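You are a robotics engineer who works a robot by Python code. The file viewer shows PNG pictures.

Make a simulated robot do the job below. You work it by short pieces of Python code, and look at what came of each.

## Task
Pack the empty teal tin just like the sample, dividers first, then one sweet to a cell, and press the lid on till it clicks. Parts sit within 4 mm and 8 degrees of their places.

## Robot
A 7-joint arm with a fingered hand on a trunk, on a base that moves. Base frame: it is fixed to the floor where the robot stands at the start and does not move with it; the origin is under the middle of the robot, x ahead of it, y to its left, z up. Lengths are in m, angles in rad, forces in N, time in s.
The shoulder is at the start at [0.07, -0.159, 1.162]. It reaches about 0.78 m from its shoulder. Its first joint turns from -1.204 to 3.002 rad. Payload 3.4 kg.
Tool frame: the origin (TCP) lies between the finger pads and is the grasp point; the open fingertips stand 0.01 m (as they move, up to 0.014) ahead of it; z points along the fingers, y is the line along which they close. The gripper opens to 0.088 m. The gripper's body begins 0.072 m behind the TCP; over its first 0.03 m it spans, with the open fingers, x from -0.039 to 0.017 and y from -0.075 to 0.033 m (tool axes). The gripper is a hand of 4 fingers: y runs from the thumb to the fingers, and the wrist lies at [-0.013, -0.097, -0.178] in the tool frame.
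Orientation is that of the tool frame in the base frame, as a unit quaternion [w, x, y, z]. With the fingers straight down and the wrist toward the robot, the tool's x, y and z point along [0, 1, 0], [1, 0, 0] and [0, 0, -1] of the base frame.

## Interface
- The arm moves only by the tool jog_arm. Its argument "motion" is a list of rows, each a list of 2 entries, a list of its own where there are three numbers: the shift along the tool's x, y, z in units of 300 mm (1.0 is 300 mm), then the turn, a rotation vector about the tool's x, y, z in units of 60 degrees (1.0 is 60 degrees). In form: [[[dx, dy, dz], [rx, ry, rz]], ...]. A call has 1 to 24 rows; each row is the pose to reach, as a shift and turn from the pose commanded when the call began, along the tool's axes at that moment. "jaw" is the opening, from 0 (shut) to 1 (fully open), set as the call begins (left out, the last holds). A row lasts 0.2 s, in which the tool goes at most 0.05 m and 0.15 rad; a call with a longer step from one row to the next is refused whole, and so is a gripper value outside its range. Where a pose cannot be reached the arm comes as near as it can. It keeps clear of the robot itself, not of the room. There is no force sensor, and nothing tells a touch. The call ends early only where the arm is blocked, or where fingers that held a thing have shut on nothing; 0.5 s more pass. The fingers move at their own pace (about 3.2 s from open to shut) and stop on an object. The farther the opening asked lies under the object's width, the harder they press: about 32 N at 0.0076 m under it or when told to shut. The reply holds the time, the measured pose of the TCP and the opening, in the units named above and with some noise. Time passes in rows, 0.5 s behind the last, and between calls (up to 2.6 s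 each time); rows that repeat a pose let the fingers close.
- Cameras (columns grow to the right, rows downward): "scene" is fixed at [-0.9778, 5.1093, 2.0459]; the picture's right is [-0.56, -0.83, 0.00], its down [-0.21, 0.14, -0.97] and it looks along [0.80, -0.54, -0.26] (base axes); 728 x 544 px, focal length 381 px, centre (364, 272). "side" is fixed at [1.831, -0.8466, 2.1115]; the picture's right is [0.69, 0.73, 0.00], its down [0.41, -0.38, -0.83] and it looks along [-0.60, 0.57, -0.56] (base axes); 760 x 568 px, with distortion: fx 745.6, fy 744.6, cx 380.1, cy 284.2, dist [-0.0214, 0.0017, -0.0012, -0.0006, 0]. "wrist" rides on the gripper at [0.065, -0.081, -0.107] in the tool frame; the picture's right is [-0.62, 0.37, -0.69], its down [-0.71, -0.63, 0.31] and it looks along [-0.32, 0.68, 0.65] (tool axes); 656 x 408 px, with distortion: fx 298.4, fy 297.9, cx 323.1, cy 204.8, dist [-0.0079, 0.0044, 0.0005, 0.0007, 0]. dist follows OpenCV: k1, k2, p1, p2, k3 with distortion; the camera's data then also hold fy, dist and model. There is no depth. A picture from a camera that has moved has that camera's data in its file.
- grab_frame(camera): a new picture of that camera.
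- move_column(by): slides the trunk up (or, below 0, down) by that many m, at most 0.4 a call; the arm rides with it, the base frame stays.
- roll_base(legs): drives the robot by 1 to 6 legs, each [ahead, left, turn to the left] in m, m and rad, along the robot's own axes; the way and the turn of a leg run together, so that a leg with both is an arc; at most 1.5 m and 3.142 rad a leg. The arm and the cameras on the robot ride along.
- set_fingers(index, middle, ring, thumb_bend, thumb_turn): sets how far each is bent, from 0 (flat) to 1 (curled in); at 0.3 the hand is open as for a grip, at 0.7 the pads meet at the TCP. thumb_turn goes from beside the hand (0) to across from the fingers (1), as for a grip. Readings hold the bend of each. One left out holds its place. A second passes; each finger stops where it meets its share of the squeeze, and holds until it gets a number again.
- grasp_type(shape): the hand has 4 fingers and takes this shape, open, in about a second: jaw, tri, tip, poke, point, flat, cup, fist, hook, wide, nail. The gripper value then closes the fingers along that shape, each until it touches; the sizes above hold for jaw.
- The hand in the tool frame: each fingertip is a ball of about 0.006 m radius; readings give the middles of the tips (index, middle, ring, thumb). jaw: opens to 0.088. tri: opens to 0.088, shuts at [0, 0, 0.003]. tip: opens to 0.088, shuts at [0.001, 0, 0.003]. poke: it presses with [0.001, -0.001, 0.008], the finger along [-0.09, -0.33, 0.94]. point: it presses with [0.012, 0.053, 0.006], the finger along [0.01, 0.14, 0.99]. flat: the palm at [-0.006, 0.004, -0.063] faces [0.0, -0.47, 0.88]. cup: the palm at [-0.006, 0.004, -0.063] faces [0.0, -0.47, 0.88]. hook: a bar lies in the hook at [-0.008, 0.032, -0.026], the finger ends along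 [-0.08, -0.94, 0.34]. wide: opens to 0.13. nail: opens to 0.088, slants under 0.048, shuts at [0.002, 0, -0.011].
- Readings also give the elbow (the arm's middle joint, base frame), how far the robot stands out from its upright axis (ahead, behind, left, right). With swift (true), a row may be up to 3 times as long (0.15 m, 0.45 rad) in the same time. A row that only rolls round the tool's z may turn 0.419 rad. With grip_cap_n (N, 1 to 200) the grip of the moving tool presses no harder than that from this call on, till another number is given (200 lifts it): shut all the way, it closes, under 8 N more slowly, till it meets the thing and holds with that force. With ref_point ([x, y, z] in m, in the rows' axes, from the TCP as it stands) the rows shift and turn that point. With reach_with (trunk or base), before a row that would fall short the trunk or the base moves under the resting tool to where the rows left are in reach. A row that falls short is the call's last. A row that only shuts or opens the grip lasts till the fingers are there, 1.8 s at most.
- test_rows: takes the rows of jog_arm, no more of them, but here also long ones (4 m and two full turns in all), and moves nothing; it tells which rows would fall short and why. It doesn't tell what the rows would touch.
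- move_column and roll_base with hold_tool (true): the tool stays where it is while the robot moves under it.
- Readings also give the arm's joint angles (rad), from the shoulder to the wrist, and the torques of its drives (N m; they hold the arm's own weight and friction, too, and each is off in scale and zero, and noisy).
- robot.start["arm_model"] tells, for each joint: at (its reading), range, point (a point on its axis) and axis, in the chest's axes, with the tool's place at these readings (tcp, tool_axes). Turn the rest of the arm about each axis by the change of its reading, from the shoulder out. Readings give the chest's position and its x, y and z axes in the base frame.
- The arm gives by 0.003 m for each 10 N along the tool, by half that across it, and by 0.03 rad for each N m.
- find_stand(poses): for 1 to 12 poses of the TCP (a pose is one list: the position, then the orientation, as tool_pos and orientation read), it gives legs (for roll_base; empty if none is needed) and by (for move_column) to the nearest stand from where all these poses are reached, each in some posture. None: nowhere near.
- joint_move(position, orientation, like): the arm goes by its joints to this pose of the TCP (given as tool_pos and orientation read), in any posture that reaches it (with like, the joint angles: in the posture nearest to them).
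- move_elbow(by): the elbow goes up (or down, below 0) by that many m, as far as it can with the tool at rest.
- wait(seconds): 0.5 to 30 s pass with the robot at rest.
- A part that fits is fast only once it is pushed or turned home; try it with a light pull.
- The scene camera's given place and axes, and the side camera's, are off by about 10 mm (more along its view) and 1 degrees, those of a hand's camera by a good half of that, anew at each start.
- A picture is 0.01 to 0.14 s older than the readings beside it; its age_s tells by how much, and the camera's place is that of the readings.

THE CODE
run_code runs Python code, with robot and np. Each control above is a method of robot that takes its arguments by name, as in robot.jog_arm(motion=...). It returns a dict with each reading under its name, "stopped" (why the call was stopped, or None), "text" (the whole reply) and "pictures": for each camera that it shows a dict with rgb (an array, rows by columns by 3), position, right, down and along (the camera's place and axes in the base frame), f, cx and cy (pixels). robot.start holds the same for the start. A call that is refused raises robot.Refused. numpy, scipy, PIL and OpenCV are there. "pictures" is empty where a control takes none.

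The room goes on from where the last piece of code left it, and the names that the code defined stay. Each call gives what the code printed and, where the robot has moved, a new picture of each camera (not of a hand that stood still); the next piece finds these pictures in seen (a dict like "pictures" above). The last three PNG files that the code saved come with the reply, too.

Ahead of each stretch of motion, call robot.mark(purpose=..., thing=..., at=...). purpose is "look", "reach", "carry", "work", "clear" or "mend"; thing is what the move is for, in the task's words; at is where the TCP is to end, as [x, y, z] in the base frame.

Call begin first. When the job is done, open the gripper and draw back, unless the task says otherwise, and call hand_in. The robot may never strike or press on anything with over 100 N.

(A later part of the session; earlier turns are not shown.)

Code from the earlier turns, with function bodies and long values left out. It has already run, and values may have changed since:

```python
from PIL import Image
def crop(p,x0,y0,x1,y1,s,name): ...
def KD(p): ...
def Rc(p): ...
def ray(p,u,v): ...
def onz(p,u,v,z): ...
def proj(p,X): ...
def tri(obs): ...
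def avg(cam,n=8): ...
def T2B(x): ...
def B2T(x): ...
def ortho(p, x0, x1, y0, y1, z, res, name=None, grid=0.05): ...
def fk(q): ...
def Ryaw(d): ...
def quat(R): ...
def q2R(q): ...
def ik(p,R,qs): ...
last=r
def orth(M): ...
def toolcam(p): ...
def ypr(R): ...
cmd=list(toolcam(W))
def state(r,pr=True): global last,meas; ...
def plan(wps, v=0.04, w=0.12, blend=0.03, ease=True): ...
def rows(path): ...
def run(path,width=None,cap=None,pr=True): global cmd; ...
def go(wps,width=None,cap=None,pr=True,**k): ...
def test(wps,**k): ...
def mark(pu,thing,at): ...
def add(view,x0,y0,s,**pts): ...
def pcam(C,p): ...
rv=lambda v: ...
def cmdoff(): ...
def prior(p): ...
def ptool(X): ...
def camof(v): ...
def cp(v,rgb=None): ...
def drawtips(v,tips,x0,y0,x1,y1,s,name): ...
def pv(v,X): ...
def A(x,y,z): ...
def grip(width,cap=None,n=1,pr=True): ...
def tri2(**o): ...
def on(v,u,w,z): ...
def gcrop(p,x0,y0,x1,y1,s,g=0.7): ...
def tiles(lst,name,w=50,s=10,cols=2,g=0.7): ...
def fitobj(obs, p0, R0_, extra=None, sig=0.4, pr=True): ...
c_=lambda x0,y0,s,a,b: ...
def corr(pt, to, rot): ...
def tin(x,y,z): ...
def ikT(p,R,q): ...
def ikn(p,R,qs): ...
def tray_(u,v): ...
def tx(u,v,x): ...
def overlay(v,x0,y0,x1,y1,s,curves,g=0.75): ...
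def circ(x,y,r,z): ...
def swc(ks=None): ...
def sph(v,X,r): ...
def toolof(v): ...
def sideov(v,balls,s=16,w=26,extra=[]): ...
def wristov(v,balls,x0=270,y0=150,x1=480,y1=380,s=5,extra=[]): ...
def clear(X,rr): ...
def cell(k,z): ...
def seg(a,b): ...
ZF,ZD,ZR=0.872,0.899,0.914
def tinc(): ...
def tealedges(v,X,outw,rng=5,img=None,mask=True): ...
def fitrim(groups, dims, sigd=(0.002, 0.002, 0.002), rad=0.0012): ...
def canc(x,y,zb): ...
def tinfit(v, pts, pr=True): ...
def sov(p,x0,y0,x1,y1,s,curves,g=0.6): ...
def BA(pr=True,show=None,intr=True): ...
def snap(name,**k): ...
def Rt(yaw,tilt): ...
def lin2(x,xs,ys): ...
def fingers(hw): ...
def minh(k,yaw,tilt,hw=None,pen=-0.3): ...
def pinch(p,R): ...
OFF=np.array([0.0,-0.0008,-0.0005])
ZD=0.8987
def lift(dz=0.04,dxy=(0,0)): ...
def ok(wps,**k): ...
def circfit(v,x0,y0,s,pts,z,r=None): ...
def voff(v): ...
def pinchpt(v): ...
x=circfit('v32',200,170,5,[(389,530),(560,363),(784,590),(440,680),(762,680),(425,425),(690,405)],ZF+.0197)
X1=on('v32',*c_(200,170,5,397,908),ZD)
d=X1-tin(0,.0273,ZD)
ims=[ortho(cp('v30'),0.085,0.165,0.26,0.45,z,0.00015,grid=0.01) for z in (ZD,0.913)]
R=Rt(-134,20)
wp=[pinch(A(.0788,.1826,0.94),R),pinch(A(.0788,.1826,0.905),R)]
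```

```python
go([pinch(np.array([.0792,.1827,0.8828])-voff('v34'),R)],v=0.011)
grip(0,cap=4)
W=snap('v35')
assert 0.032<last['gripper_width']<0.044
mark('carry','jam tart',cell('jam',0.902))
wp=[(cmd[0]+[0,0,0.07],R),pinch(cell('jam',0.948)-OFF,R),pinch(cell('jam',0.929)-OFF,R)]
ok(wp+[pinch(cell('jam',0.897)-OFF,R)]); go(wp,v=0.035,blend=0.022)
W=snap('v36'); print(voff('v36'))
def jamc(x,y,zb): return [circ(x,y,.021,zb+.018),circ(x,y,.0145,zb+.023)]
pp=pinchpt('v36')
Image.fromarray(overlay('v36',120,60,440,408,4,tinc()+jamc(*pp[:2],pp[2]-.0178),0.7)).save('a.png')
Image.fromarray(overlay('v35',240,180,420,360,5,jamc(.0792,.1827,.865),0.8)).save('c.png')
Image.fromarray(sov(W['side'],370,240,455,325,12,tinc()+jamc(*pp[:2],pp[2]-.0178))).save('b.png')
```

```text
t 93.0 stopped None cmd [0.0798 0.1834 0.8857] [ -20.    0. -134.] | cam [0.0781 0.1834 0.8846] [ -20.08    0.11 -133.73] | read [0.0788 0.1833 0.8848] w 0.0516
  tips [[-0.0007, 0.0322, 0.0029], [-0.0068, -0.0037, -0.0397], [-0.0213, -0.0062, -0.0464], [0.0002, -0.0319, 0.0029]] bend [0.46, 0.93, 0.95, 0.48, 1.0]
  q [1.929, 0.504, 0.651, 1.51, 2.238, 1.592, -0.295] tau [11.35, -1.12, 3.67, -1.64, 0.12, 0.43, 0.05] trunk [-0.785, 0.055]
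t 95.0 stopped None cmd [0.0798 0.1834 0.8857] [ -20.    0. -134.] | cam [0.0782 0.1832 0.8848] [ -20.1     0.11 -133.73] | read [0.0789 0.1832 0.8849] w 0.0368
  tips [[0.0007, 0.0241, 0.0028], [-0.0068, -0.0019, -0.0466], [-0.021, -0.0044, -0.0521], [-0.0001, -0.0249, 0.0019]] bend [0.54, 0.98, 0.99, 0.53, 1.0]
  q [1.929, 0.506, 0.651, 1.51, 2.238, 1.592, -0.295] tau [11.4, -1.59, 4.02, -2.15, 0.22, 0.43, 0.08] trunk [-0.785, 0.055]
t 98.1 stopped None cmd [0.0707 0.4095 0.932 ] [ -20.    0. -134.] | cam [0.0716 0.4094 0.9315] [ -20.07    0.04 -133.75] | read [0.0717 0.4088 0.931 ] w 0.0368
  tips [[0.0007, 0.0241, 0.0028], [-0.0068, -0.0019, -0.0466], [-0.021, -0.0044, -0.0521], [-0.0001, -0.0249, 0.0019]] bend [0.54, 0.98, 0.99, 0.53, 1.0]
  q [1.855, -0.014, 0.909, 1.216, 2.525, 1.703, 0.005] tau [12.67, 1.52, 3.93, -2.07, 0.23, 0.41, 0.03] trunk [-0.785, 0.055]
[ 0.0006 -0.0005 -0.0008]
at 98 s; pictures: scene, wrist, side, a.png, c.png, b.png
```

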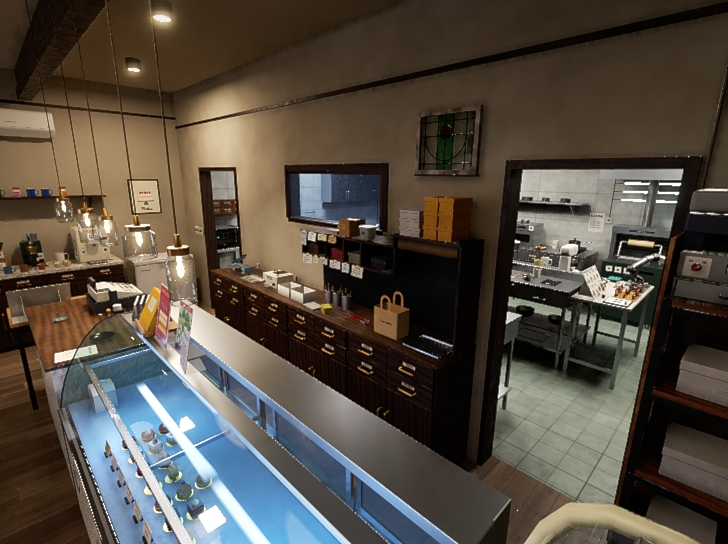

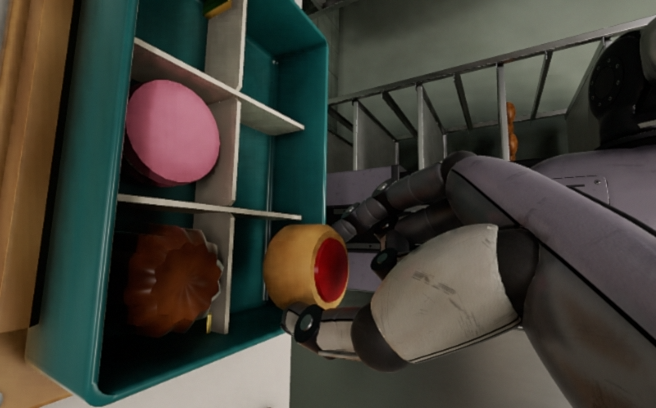

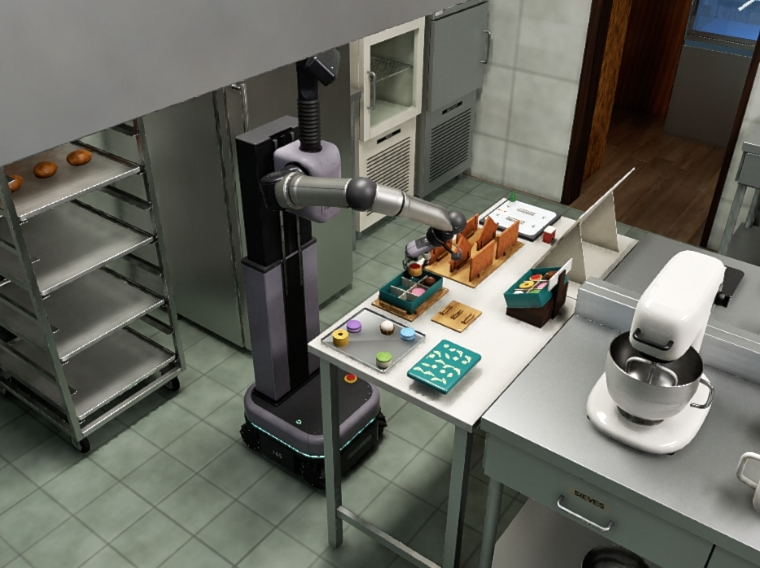

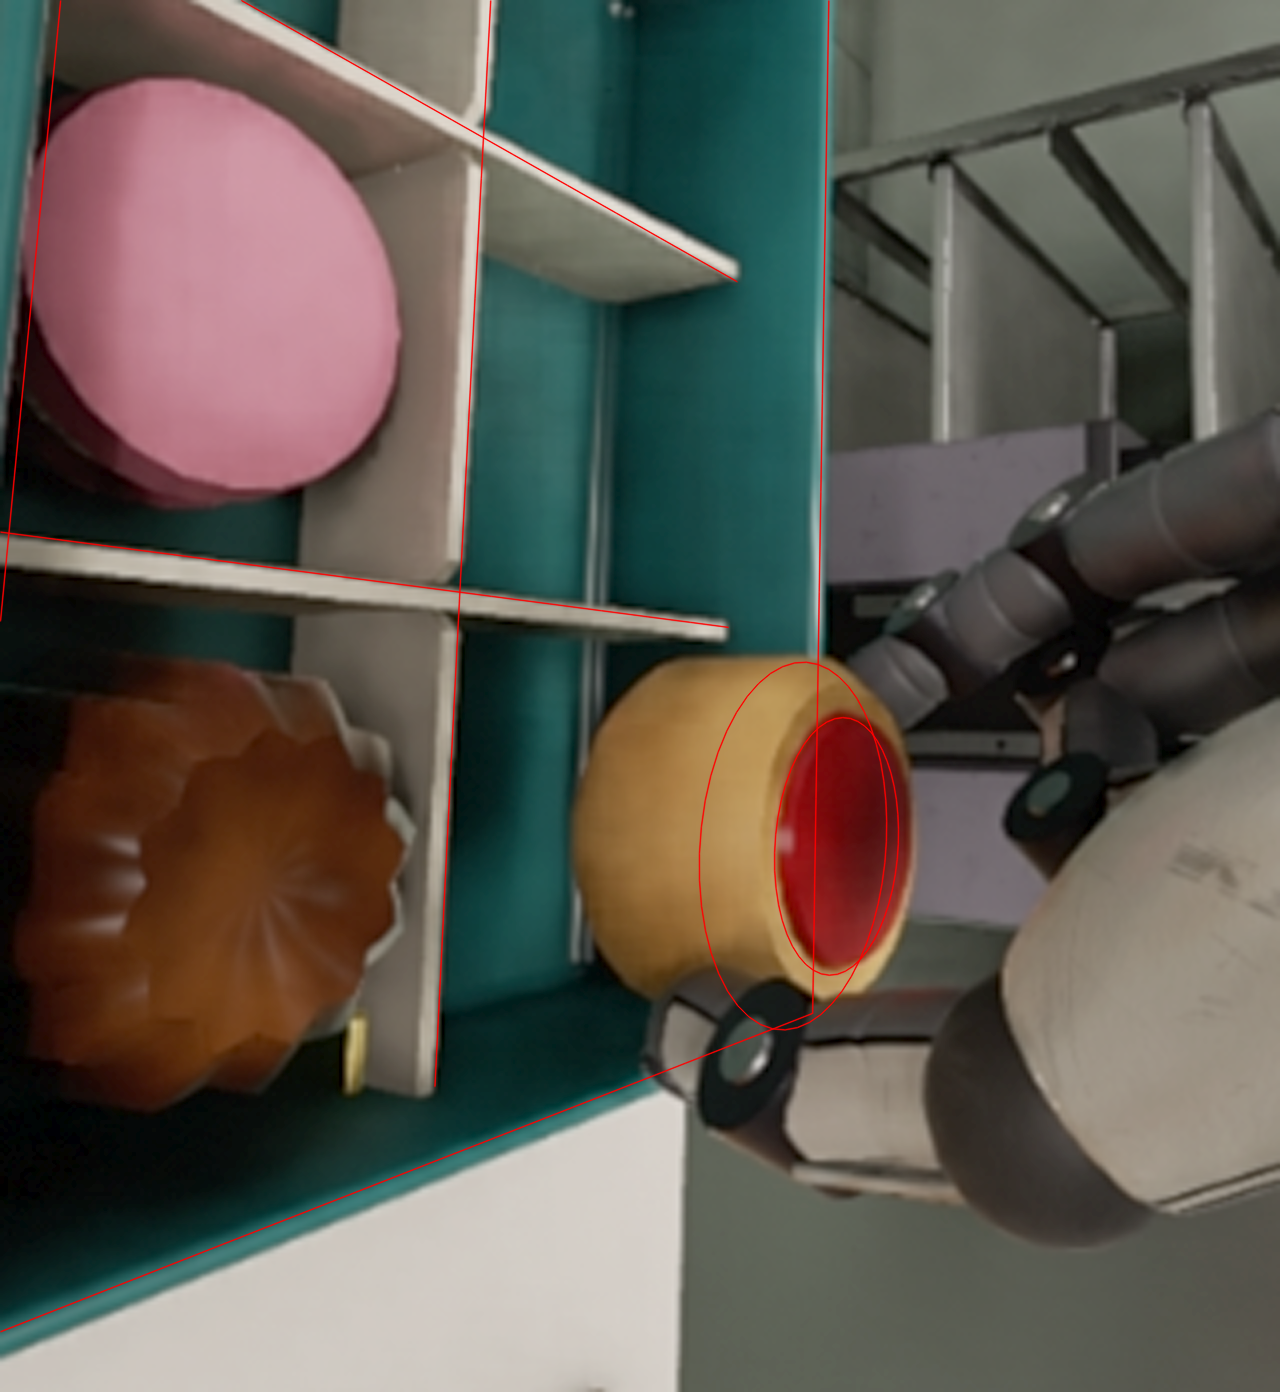

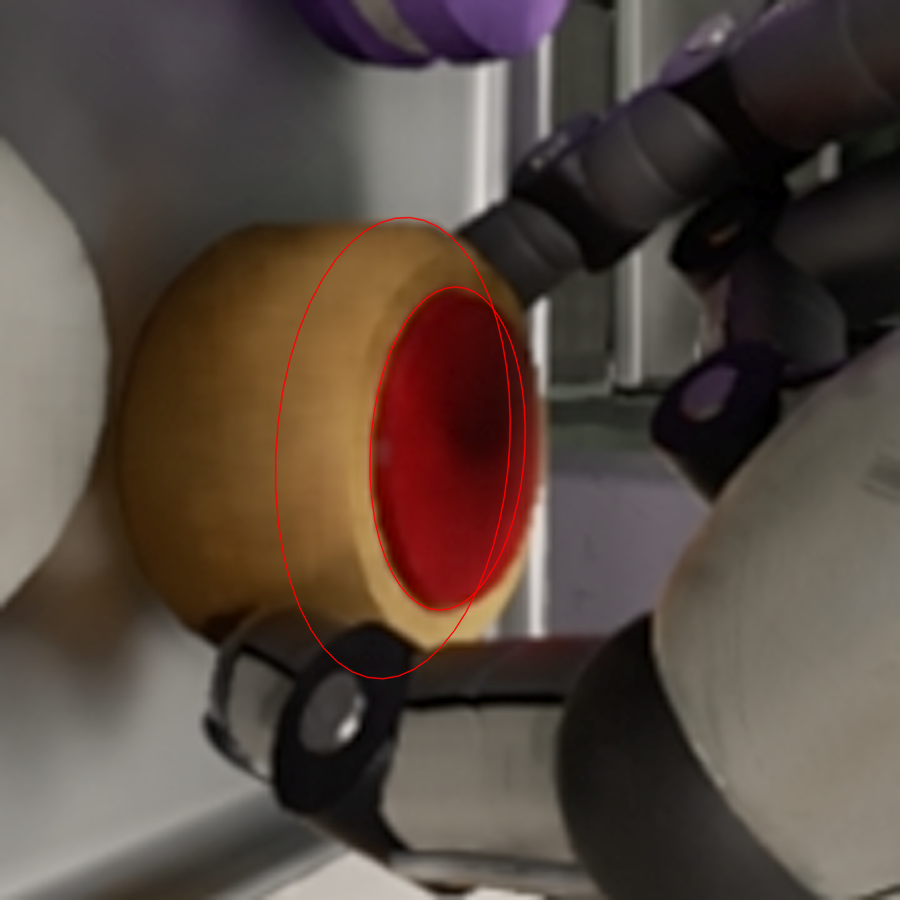

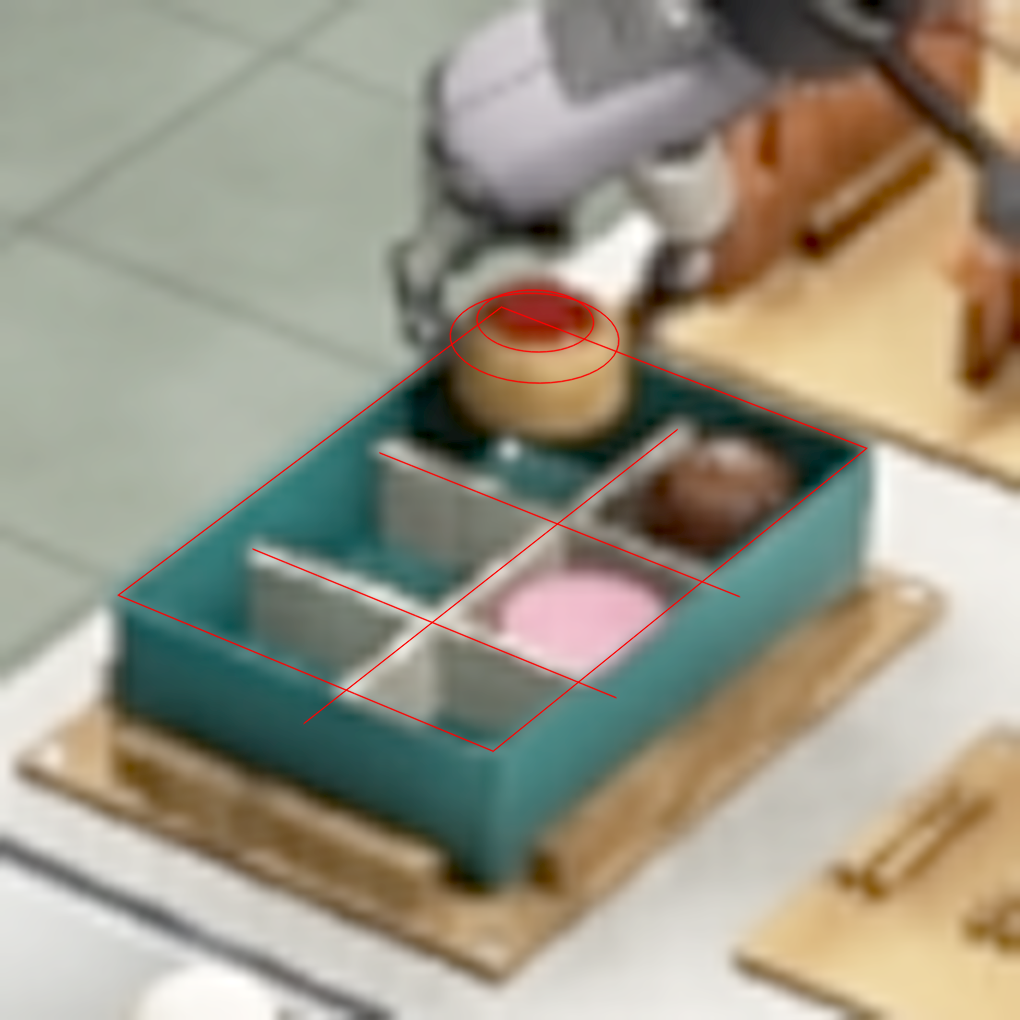

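```python
sh=np.array([.0008,.0002,0])
go([(cmd[0]+sh+[0,0,-0.008],R),(cmd[0]+sh+[0,0,ZF+.027-pp[2]],R)],v=0.008,blend=0.002)
W=snap('v37',side=False)
mark('clear','jam tart',cell('jam',0.945))
grip(0.0428)
W=snap('v38')
Image.fromarray(np.hstack([overlay(v,200,130,400,380,4,tinc()+jamc(*cell('jam',0)[:2],ZF)[1:],0.6) for v in ['v37','v38']])).save('a.png')
Image.fromarray(sov(W['side'],370,240,455,325,12,tinc()+jamc(*cell('jam',0)[:2],ZF)[1:])).save('b.png')
```

```text
t 99.8 stopped None cmd [0.0715 0.4097 0.9024] [ -20.    0. -134.] | cam [0.0714 0.4094 0.9019] [ -20.03    0.08 -133.8 ] | read [0.0718 0.4083 0.901 ] w 0.036
  tips [[0.0007, 0.0241, 0.0028], [-0.0068, -0.0019, -0.0466], [-0.021, -0.0044, -0.0521], [-0.0001, -0.0249, 0.003]] bend [0.54, 0.98, 1.0, 0.54, 1.0]
  q [1.792, -0.028, 0.885, 1.192, 2.494, 1.662, -0.009] tau [12.68, 1.34, 4.08, -2.11, 0.23, 0.36, 0.08] trunk [-0.785, 0.055]
t 100.6 stopped None cmd [0.0715 0.4097 0.9024] [ -20.    0. -134.] | cam [0.0709 0.4078 0.903 ] [ -20.02    0.06 -133.77] | read [0.0708 0.4073 0.9019] w 0.0404
  tips [[-0.0001, 0.0264, 0.0032], [-0.0068, -0.0019, -0.0466], [-0.0202, -0.0047, -0.0539], [0.0001, -0.0264, 0.003]] bend [0.51, 0.98, 1.0, 0.53, 1.0]
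  q [1.794, -0.026, 0.885, 1.196, 2.494, 1.66, -0.007] tau [12.7, 1.36, 3.75, -2.42, 0.12, 0.31, 0.04] trunk [-0.785, 0.055]
at 101 s; pictures: scene, wrist, side, a.png, b.png
```

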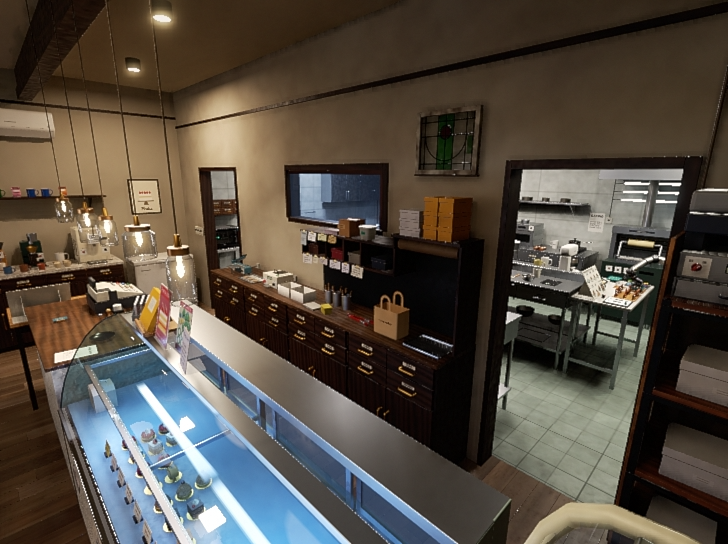

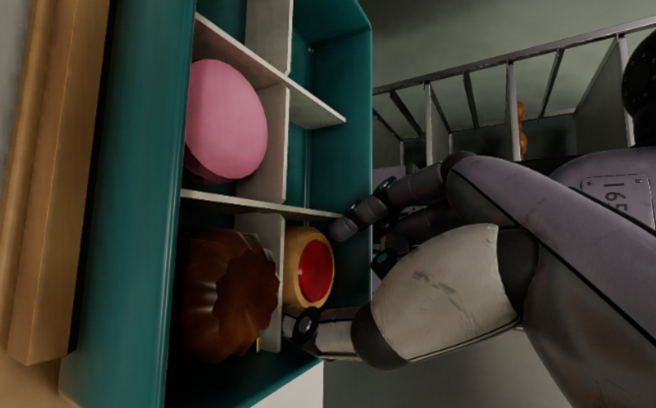

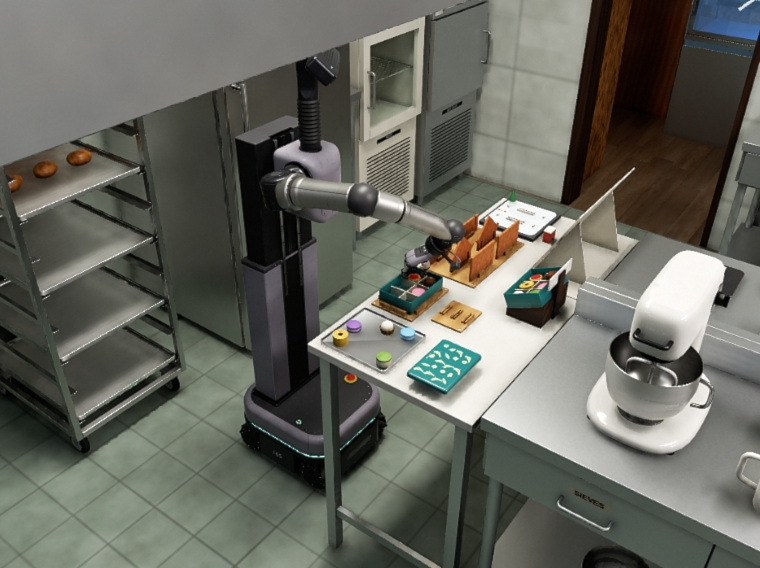

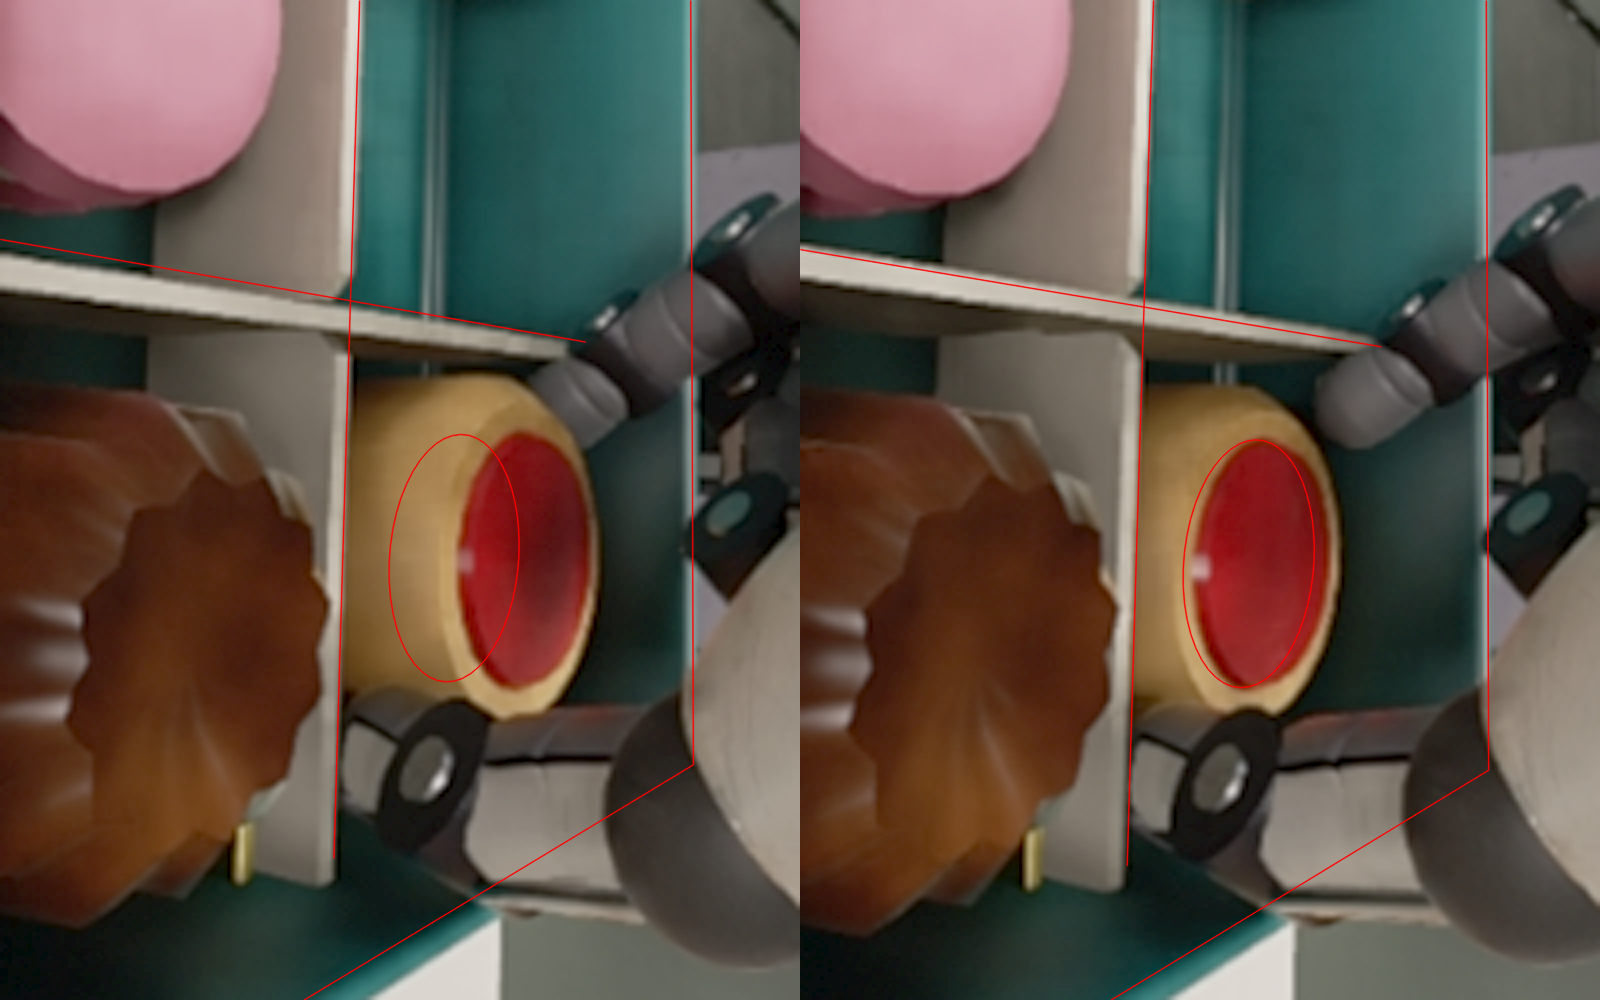

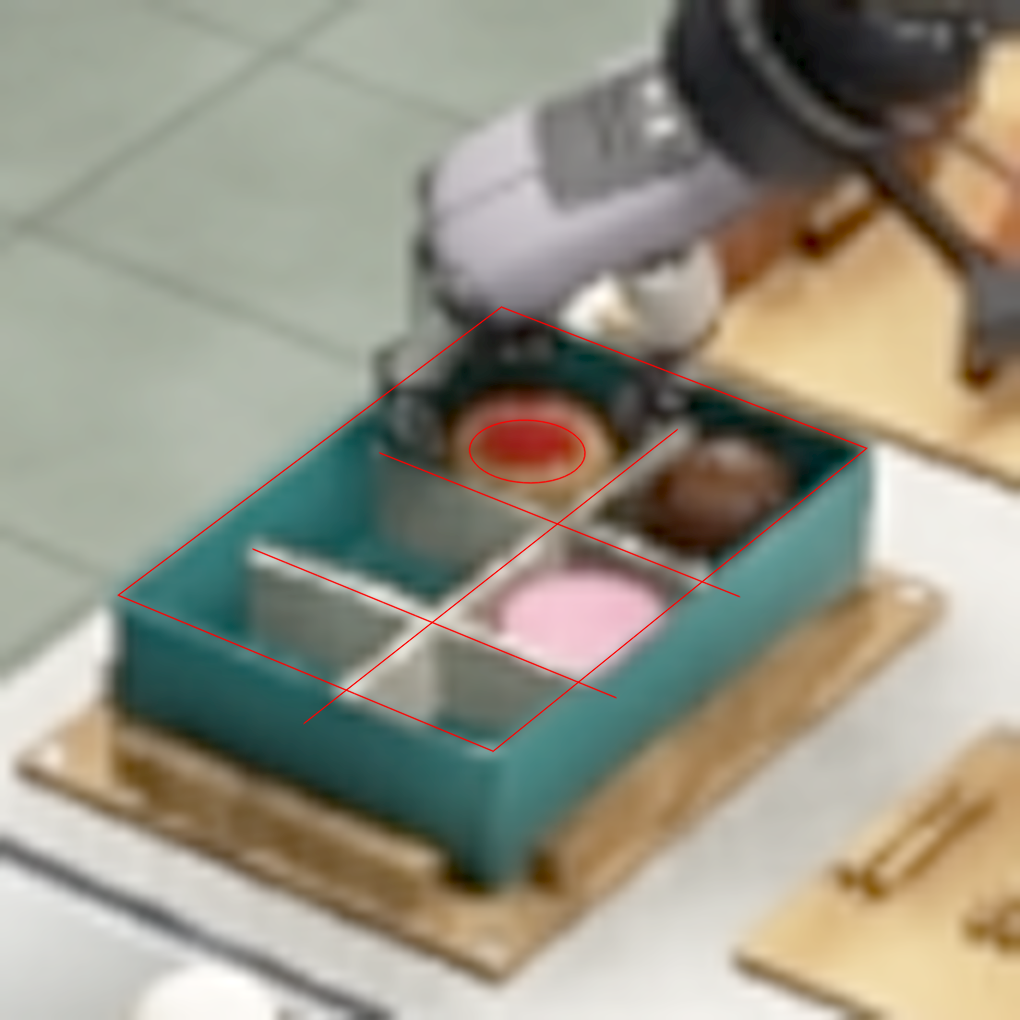

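```python
lift(0.04,(0.001,-0.008))
W=snap('v39')
mark('reach','yellow ring cake',[0.072,0.06,0.892])
wp=[pinch(A(.072,.06,0.942),R),pinch(A(.072,.06,0.909),R)]
ok(wp+[pinch(A(.072,.06,0.887),R)])
go(wp,width=0.052,v=0.042,blend=0.016)
W=snap('v40'); print(voff('v40'))
Image.fromarray(overlay('v40',200,150,450,400,4.5,swc(['ring']),0.8)).save('a.png')
Image.fromarray(sov(W['side'],310,280,390,360,12,swc(['ring'])+[sph('S',toolof('v40')[0]+toolof('v40')[1]@last['fingertips'][i],.006) for i in (0,3)])).save('b.png')
```

```text
t 105.3 stopped None cmd [0.0727 0.0602 0.912 ] [ -20.    0. -134.] | cam [0.0722 0.06   0.9122] [ -20.09    0.15 -133.78] | read [0.073  0.059  0.9099] w 0.0507
  tips [[0.0001, 0.0318, 0.0028], [-0.0067, -0.0033, -0.0401], [-0.0216, -0.0063, -0.0464], [-0.0002, -0.0334, 0.0017]] bend [0.46, 0.93, 0.95, 0.47, 1.0]
  q [2.059, 0.768, 0.531, 1.501, 2.065, 1.682, -0.525] tau [10.3, -3.21, 3.87, -1.85, 0.03, 0.43, 0.06] trunk [-0.785, 0.055]
[ 0.0001 -0.0006 -0.001 ]
at 105 s; pictures: scene, wrist, side, a.png, b.png
```

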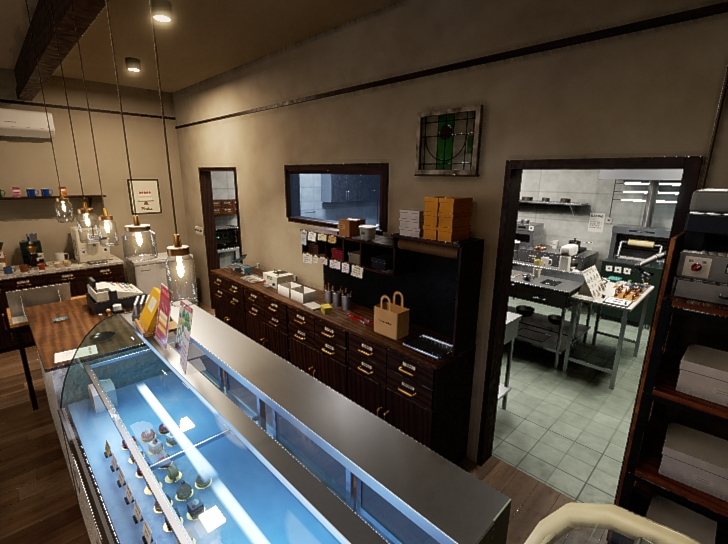

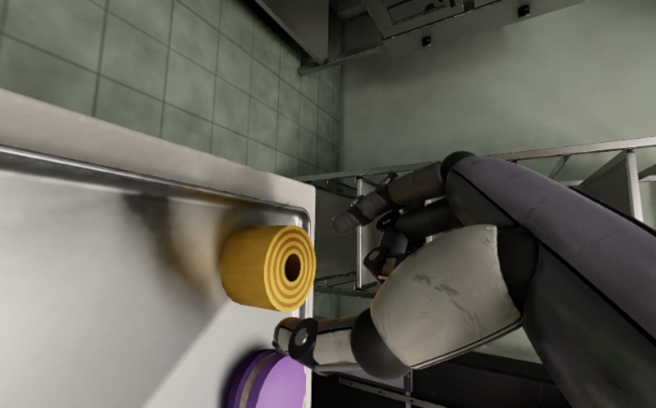

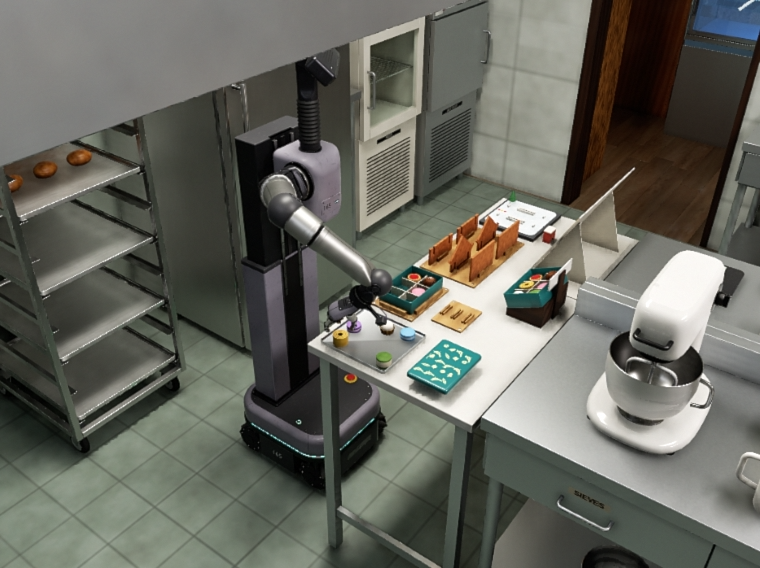

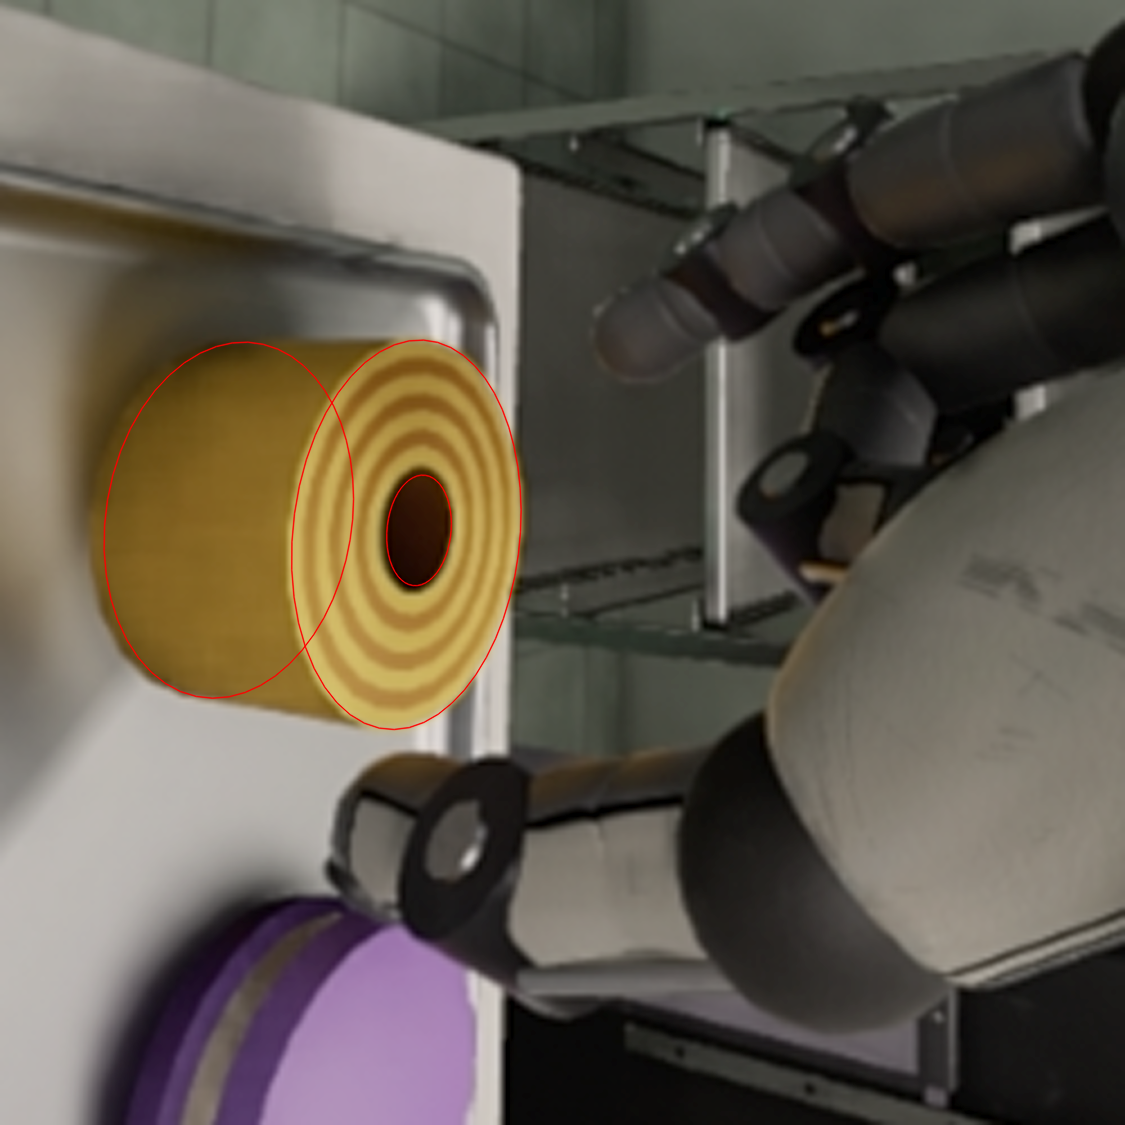

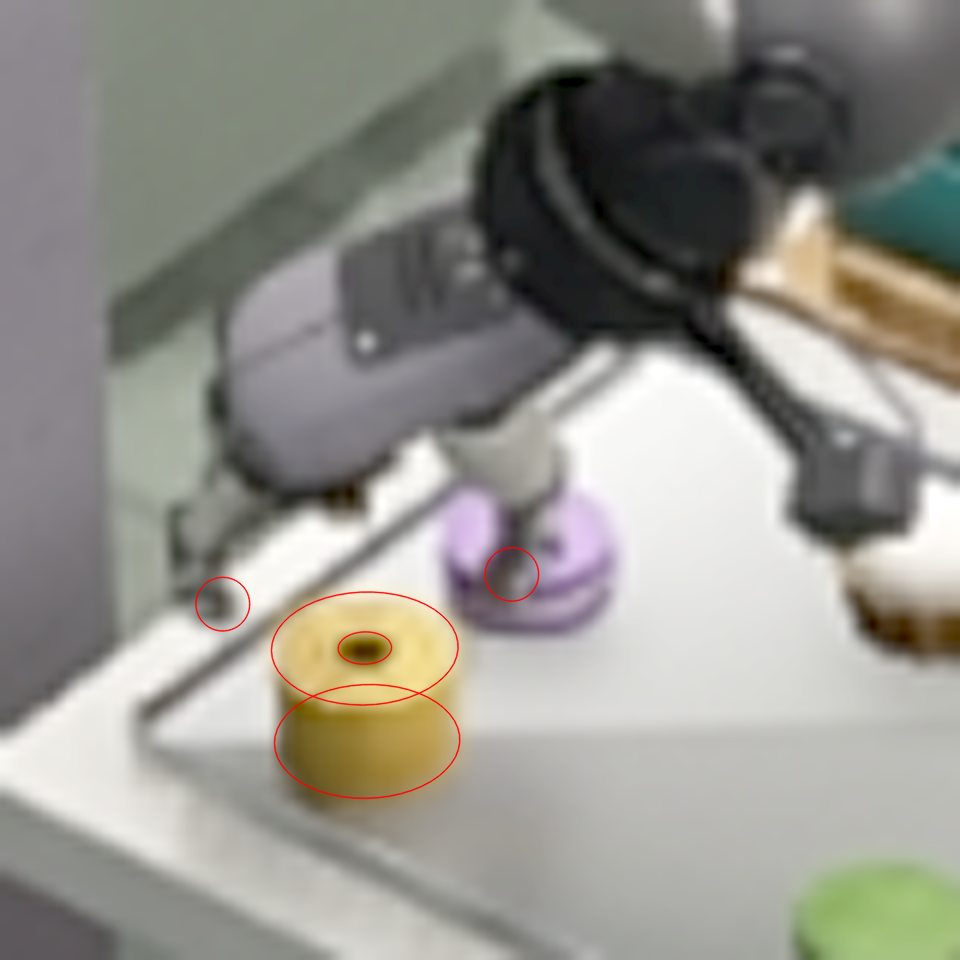

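```python
go([pinch(np.array([.072,.060,0.8893])-voff('v40'),R)],v=0.011)
grip(0,cap=4)
assert 0.032<last['gripper_width']<0.044
mark('carry','yellow ring cake',cell('ring',0.902))
wp=[(cmd[0]+[0,0,0.066],R),pinch(cell('ring',0.957)-OFF,R),pinch(cell('ring',0.935)-OFF,R)]
ok(wp+[pinch(cell('ring',0.897)-OFF,R)]); go(wp,v=0.038,blend=0.022)
W=snap('v41'); print(voff('v41'))
def ringc(x,y,zb): return [circ(x,y,.021,zb+.0295),circ(x,y,.0063,zb+.0295)]
pp=pinchpt('v41')
Image.fromarray(overlay('v41',120,60,440,408,3.5,tinc()+ringc(*pp[:2],pp[2]-.0263)+jamc(*cell('jam',0)[:2],ZF+.002)[1:],0.7)).save('a.png')
Image.fromarray(sov(W['side'],370,240,455,325,12,tinc()+ringc(*pp[:2],pp[2]-.0263))).save('b.png')
```

```text
t 106.3 stopped None cmd [0.0726 0.06   0.8928] [ -20.    0. -134.] | cam [0.0719 0.06   0.8919] [ -20.1    -0.02 -133.79] | read [0.0724 0.0594 0.8907] w 0.0507
  tips [[0.0001, 0.0318, 0.0028], [-0.0067, -0.0033, -0.0401], [-0.0216, -0.0063, -0.0464], [-0.0002, -0.0334, 0.0017]] bend [0.46, 0.93, 0.95, 0.47, 1.0]
  q [2.005, 0.754, 0.532, 1.477, 2.061, 1.644, -0.527] tau [10.1, -3.0, 3.81, -2.21, 0.04, 0.38, 0.03] trunk [-0.785, 0.055]
t 107.7 stopped None cmd [0.0726 0.06   0.8928] [ -20.    0. -134.] | cam [0.072  0.0601 0.8919] [ -20.07    0.01 -133.78] | read [0.0725 0.0595 0.8906] w 0.0359
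  tips [[-0.0001, 0.0233, 0.0031], [-0.0066, -0.003, -0.0445], [-0.021, -0.0065, -0.051], [-0.0003, -0.0252, 0.0022]] bend [0.54, 0.97, 0.98, 0.54, 1.0]
  q [2.005, 0.754, 0.532, 1.477, 2.061, 1.642, -0.527] tau [10.52, -2.62, 3.59, -2.14, 0.03, 0.49, 0.04] trunk [-0.785, 0.055]
t 111.4 stopped None cmd [0.0716 0.3545 0.938 ] [ -20.    0. -134.] | cam [0.0711 0.355  0.9379] [ -20.06    0.14 -133.83] | read [0.0709 0.3545 0.935 ] w 0.0343
  tips [[-0.0007, 0.0208, 0.0022], [-0.0069, -0.0027, -0.0467], [-0.021, -0.0046, -0.0528], [-0.0002, -0.023, 0.0021]] bend [0.56, 0.98, 1.0, 0.53, 1.0]
  q [1.922, 0.143, 0.869, 1.382, 2.484, 1.672, -0.031] tau [11.78, 1.02, 3.81, -2.05, 0.18, 0.32, 0.06] trunk [-0.785, 0.055]
[-0.0002 -0.0002 -0.0013]
at 111 s; pictures: scene, wrist, side, a.png, b.png
```

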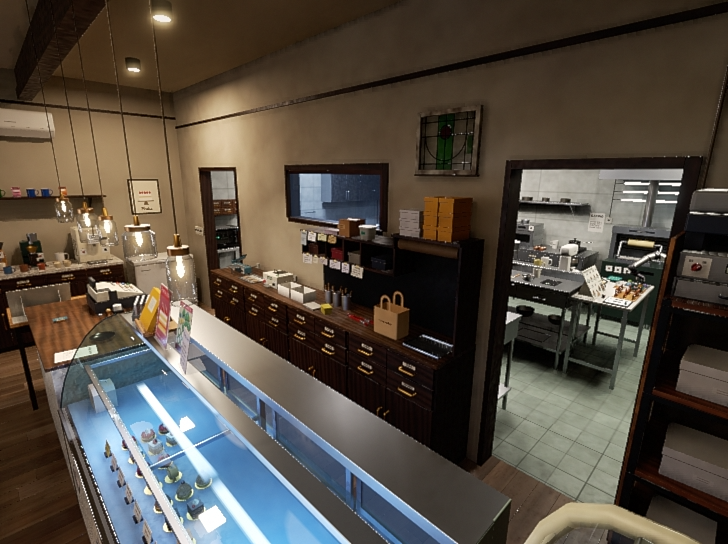

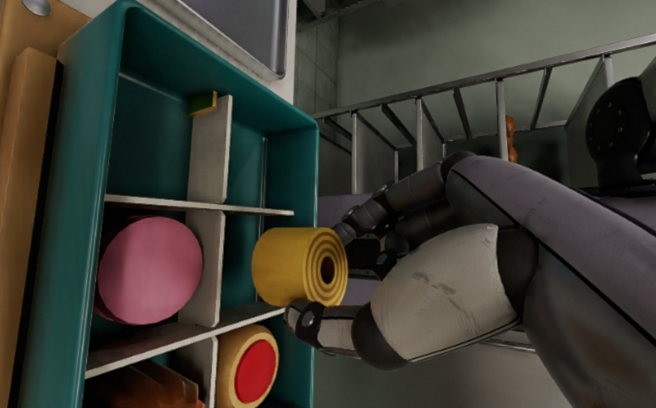

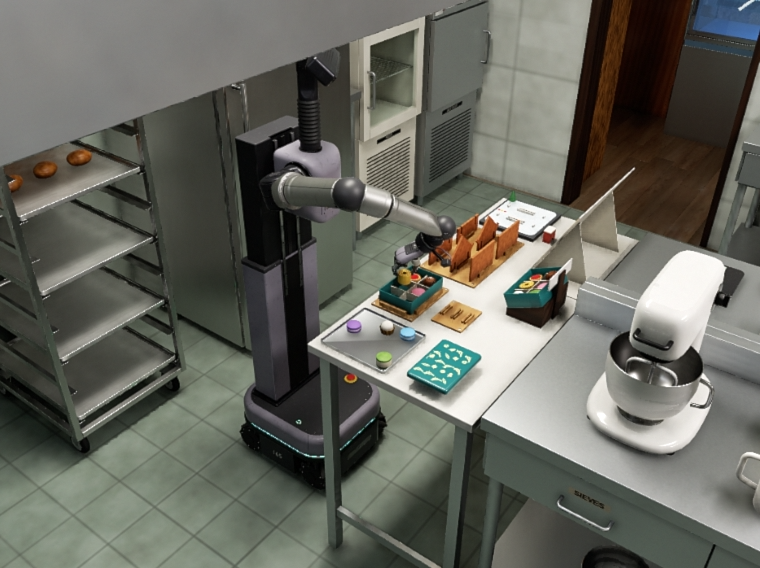

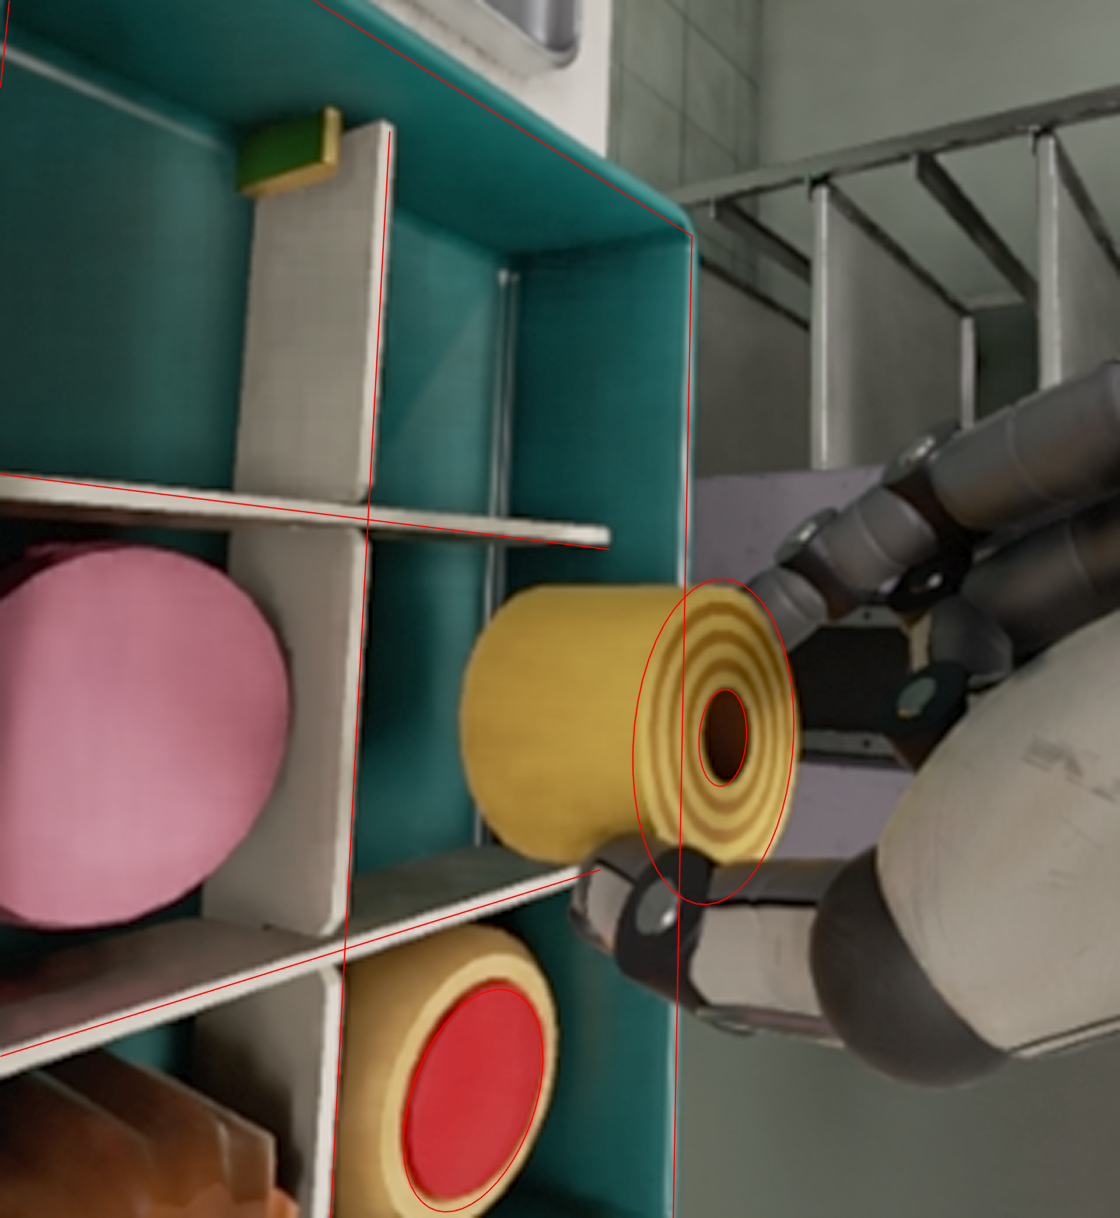

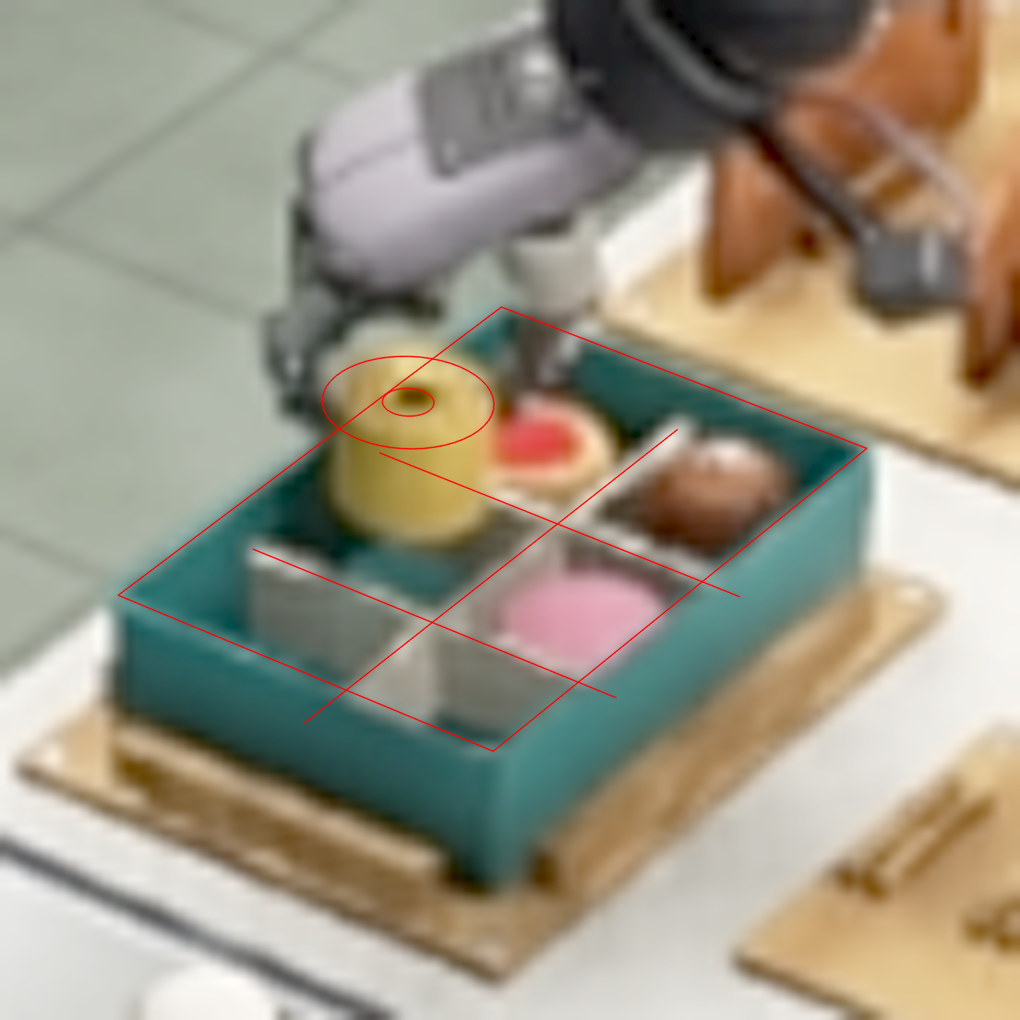

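```python
import inspect
sh=np.array([0.0008,0,0])
tgt=cmd[0]+sh+[0,0,ZF+.027-pp[2]]
print(cmd[0],pp,tgt)
mark('carry','yellow ring cake',tgt)
r=go([(cmd[0]+sh+[0,0,-0.008],R),(tgt,R)],v=0.008,blend=0.002)
snap('v42'); print(voff('v42'),pinchpt('v42'))
```

```text
[0.0716 0.3545 0.938 ] [0.0707 0.355  0.9342] [0.0724 0.3545 0.9028]
t 113.0 stopped None cmd [0.0724 0.3545 0.9028] [ -20.    0. -134.] | cam [0.0733 0.3529 0.9017] [ -20.03    0.1  -133.68] | read [0.0728 0.3538 0.9021] w 0.0343
  tips [[-0.0007, 0.0208, 0.0022], [-0.0069, -0.0027, -0.0467], [-0.021, -0.0046, -0.0528], [-0.0002, -0.023, 0.0021]] bend [0.56, 0.98, 1.0, 0.53, 1.0]
  q [1.847, 0.124, 0.843, 1.346, 2.449, 1.625, -0.049] tau [11.65, 0.04, 3.98, -2.54, 0.24, 0.47, 0.03] trunk [-0.785, 0.055]
[ 0.0005 -0.0009 -0.0009] [0.0722 0.3543 0.8993]
at 113 s; pictures: scene, wrist, side
```

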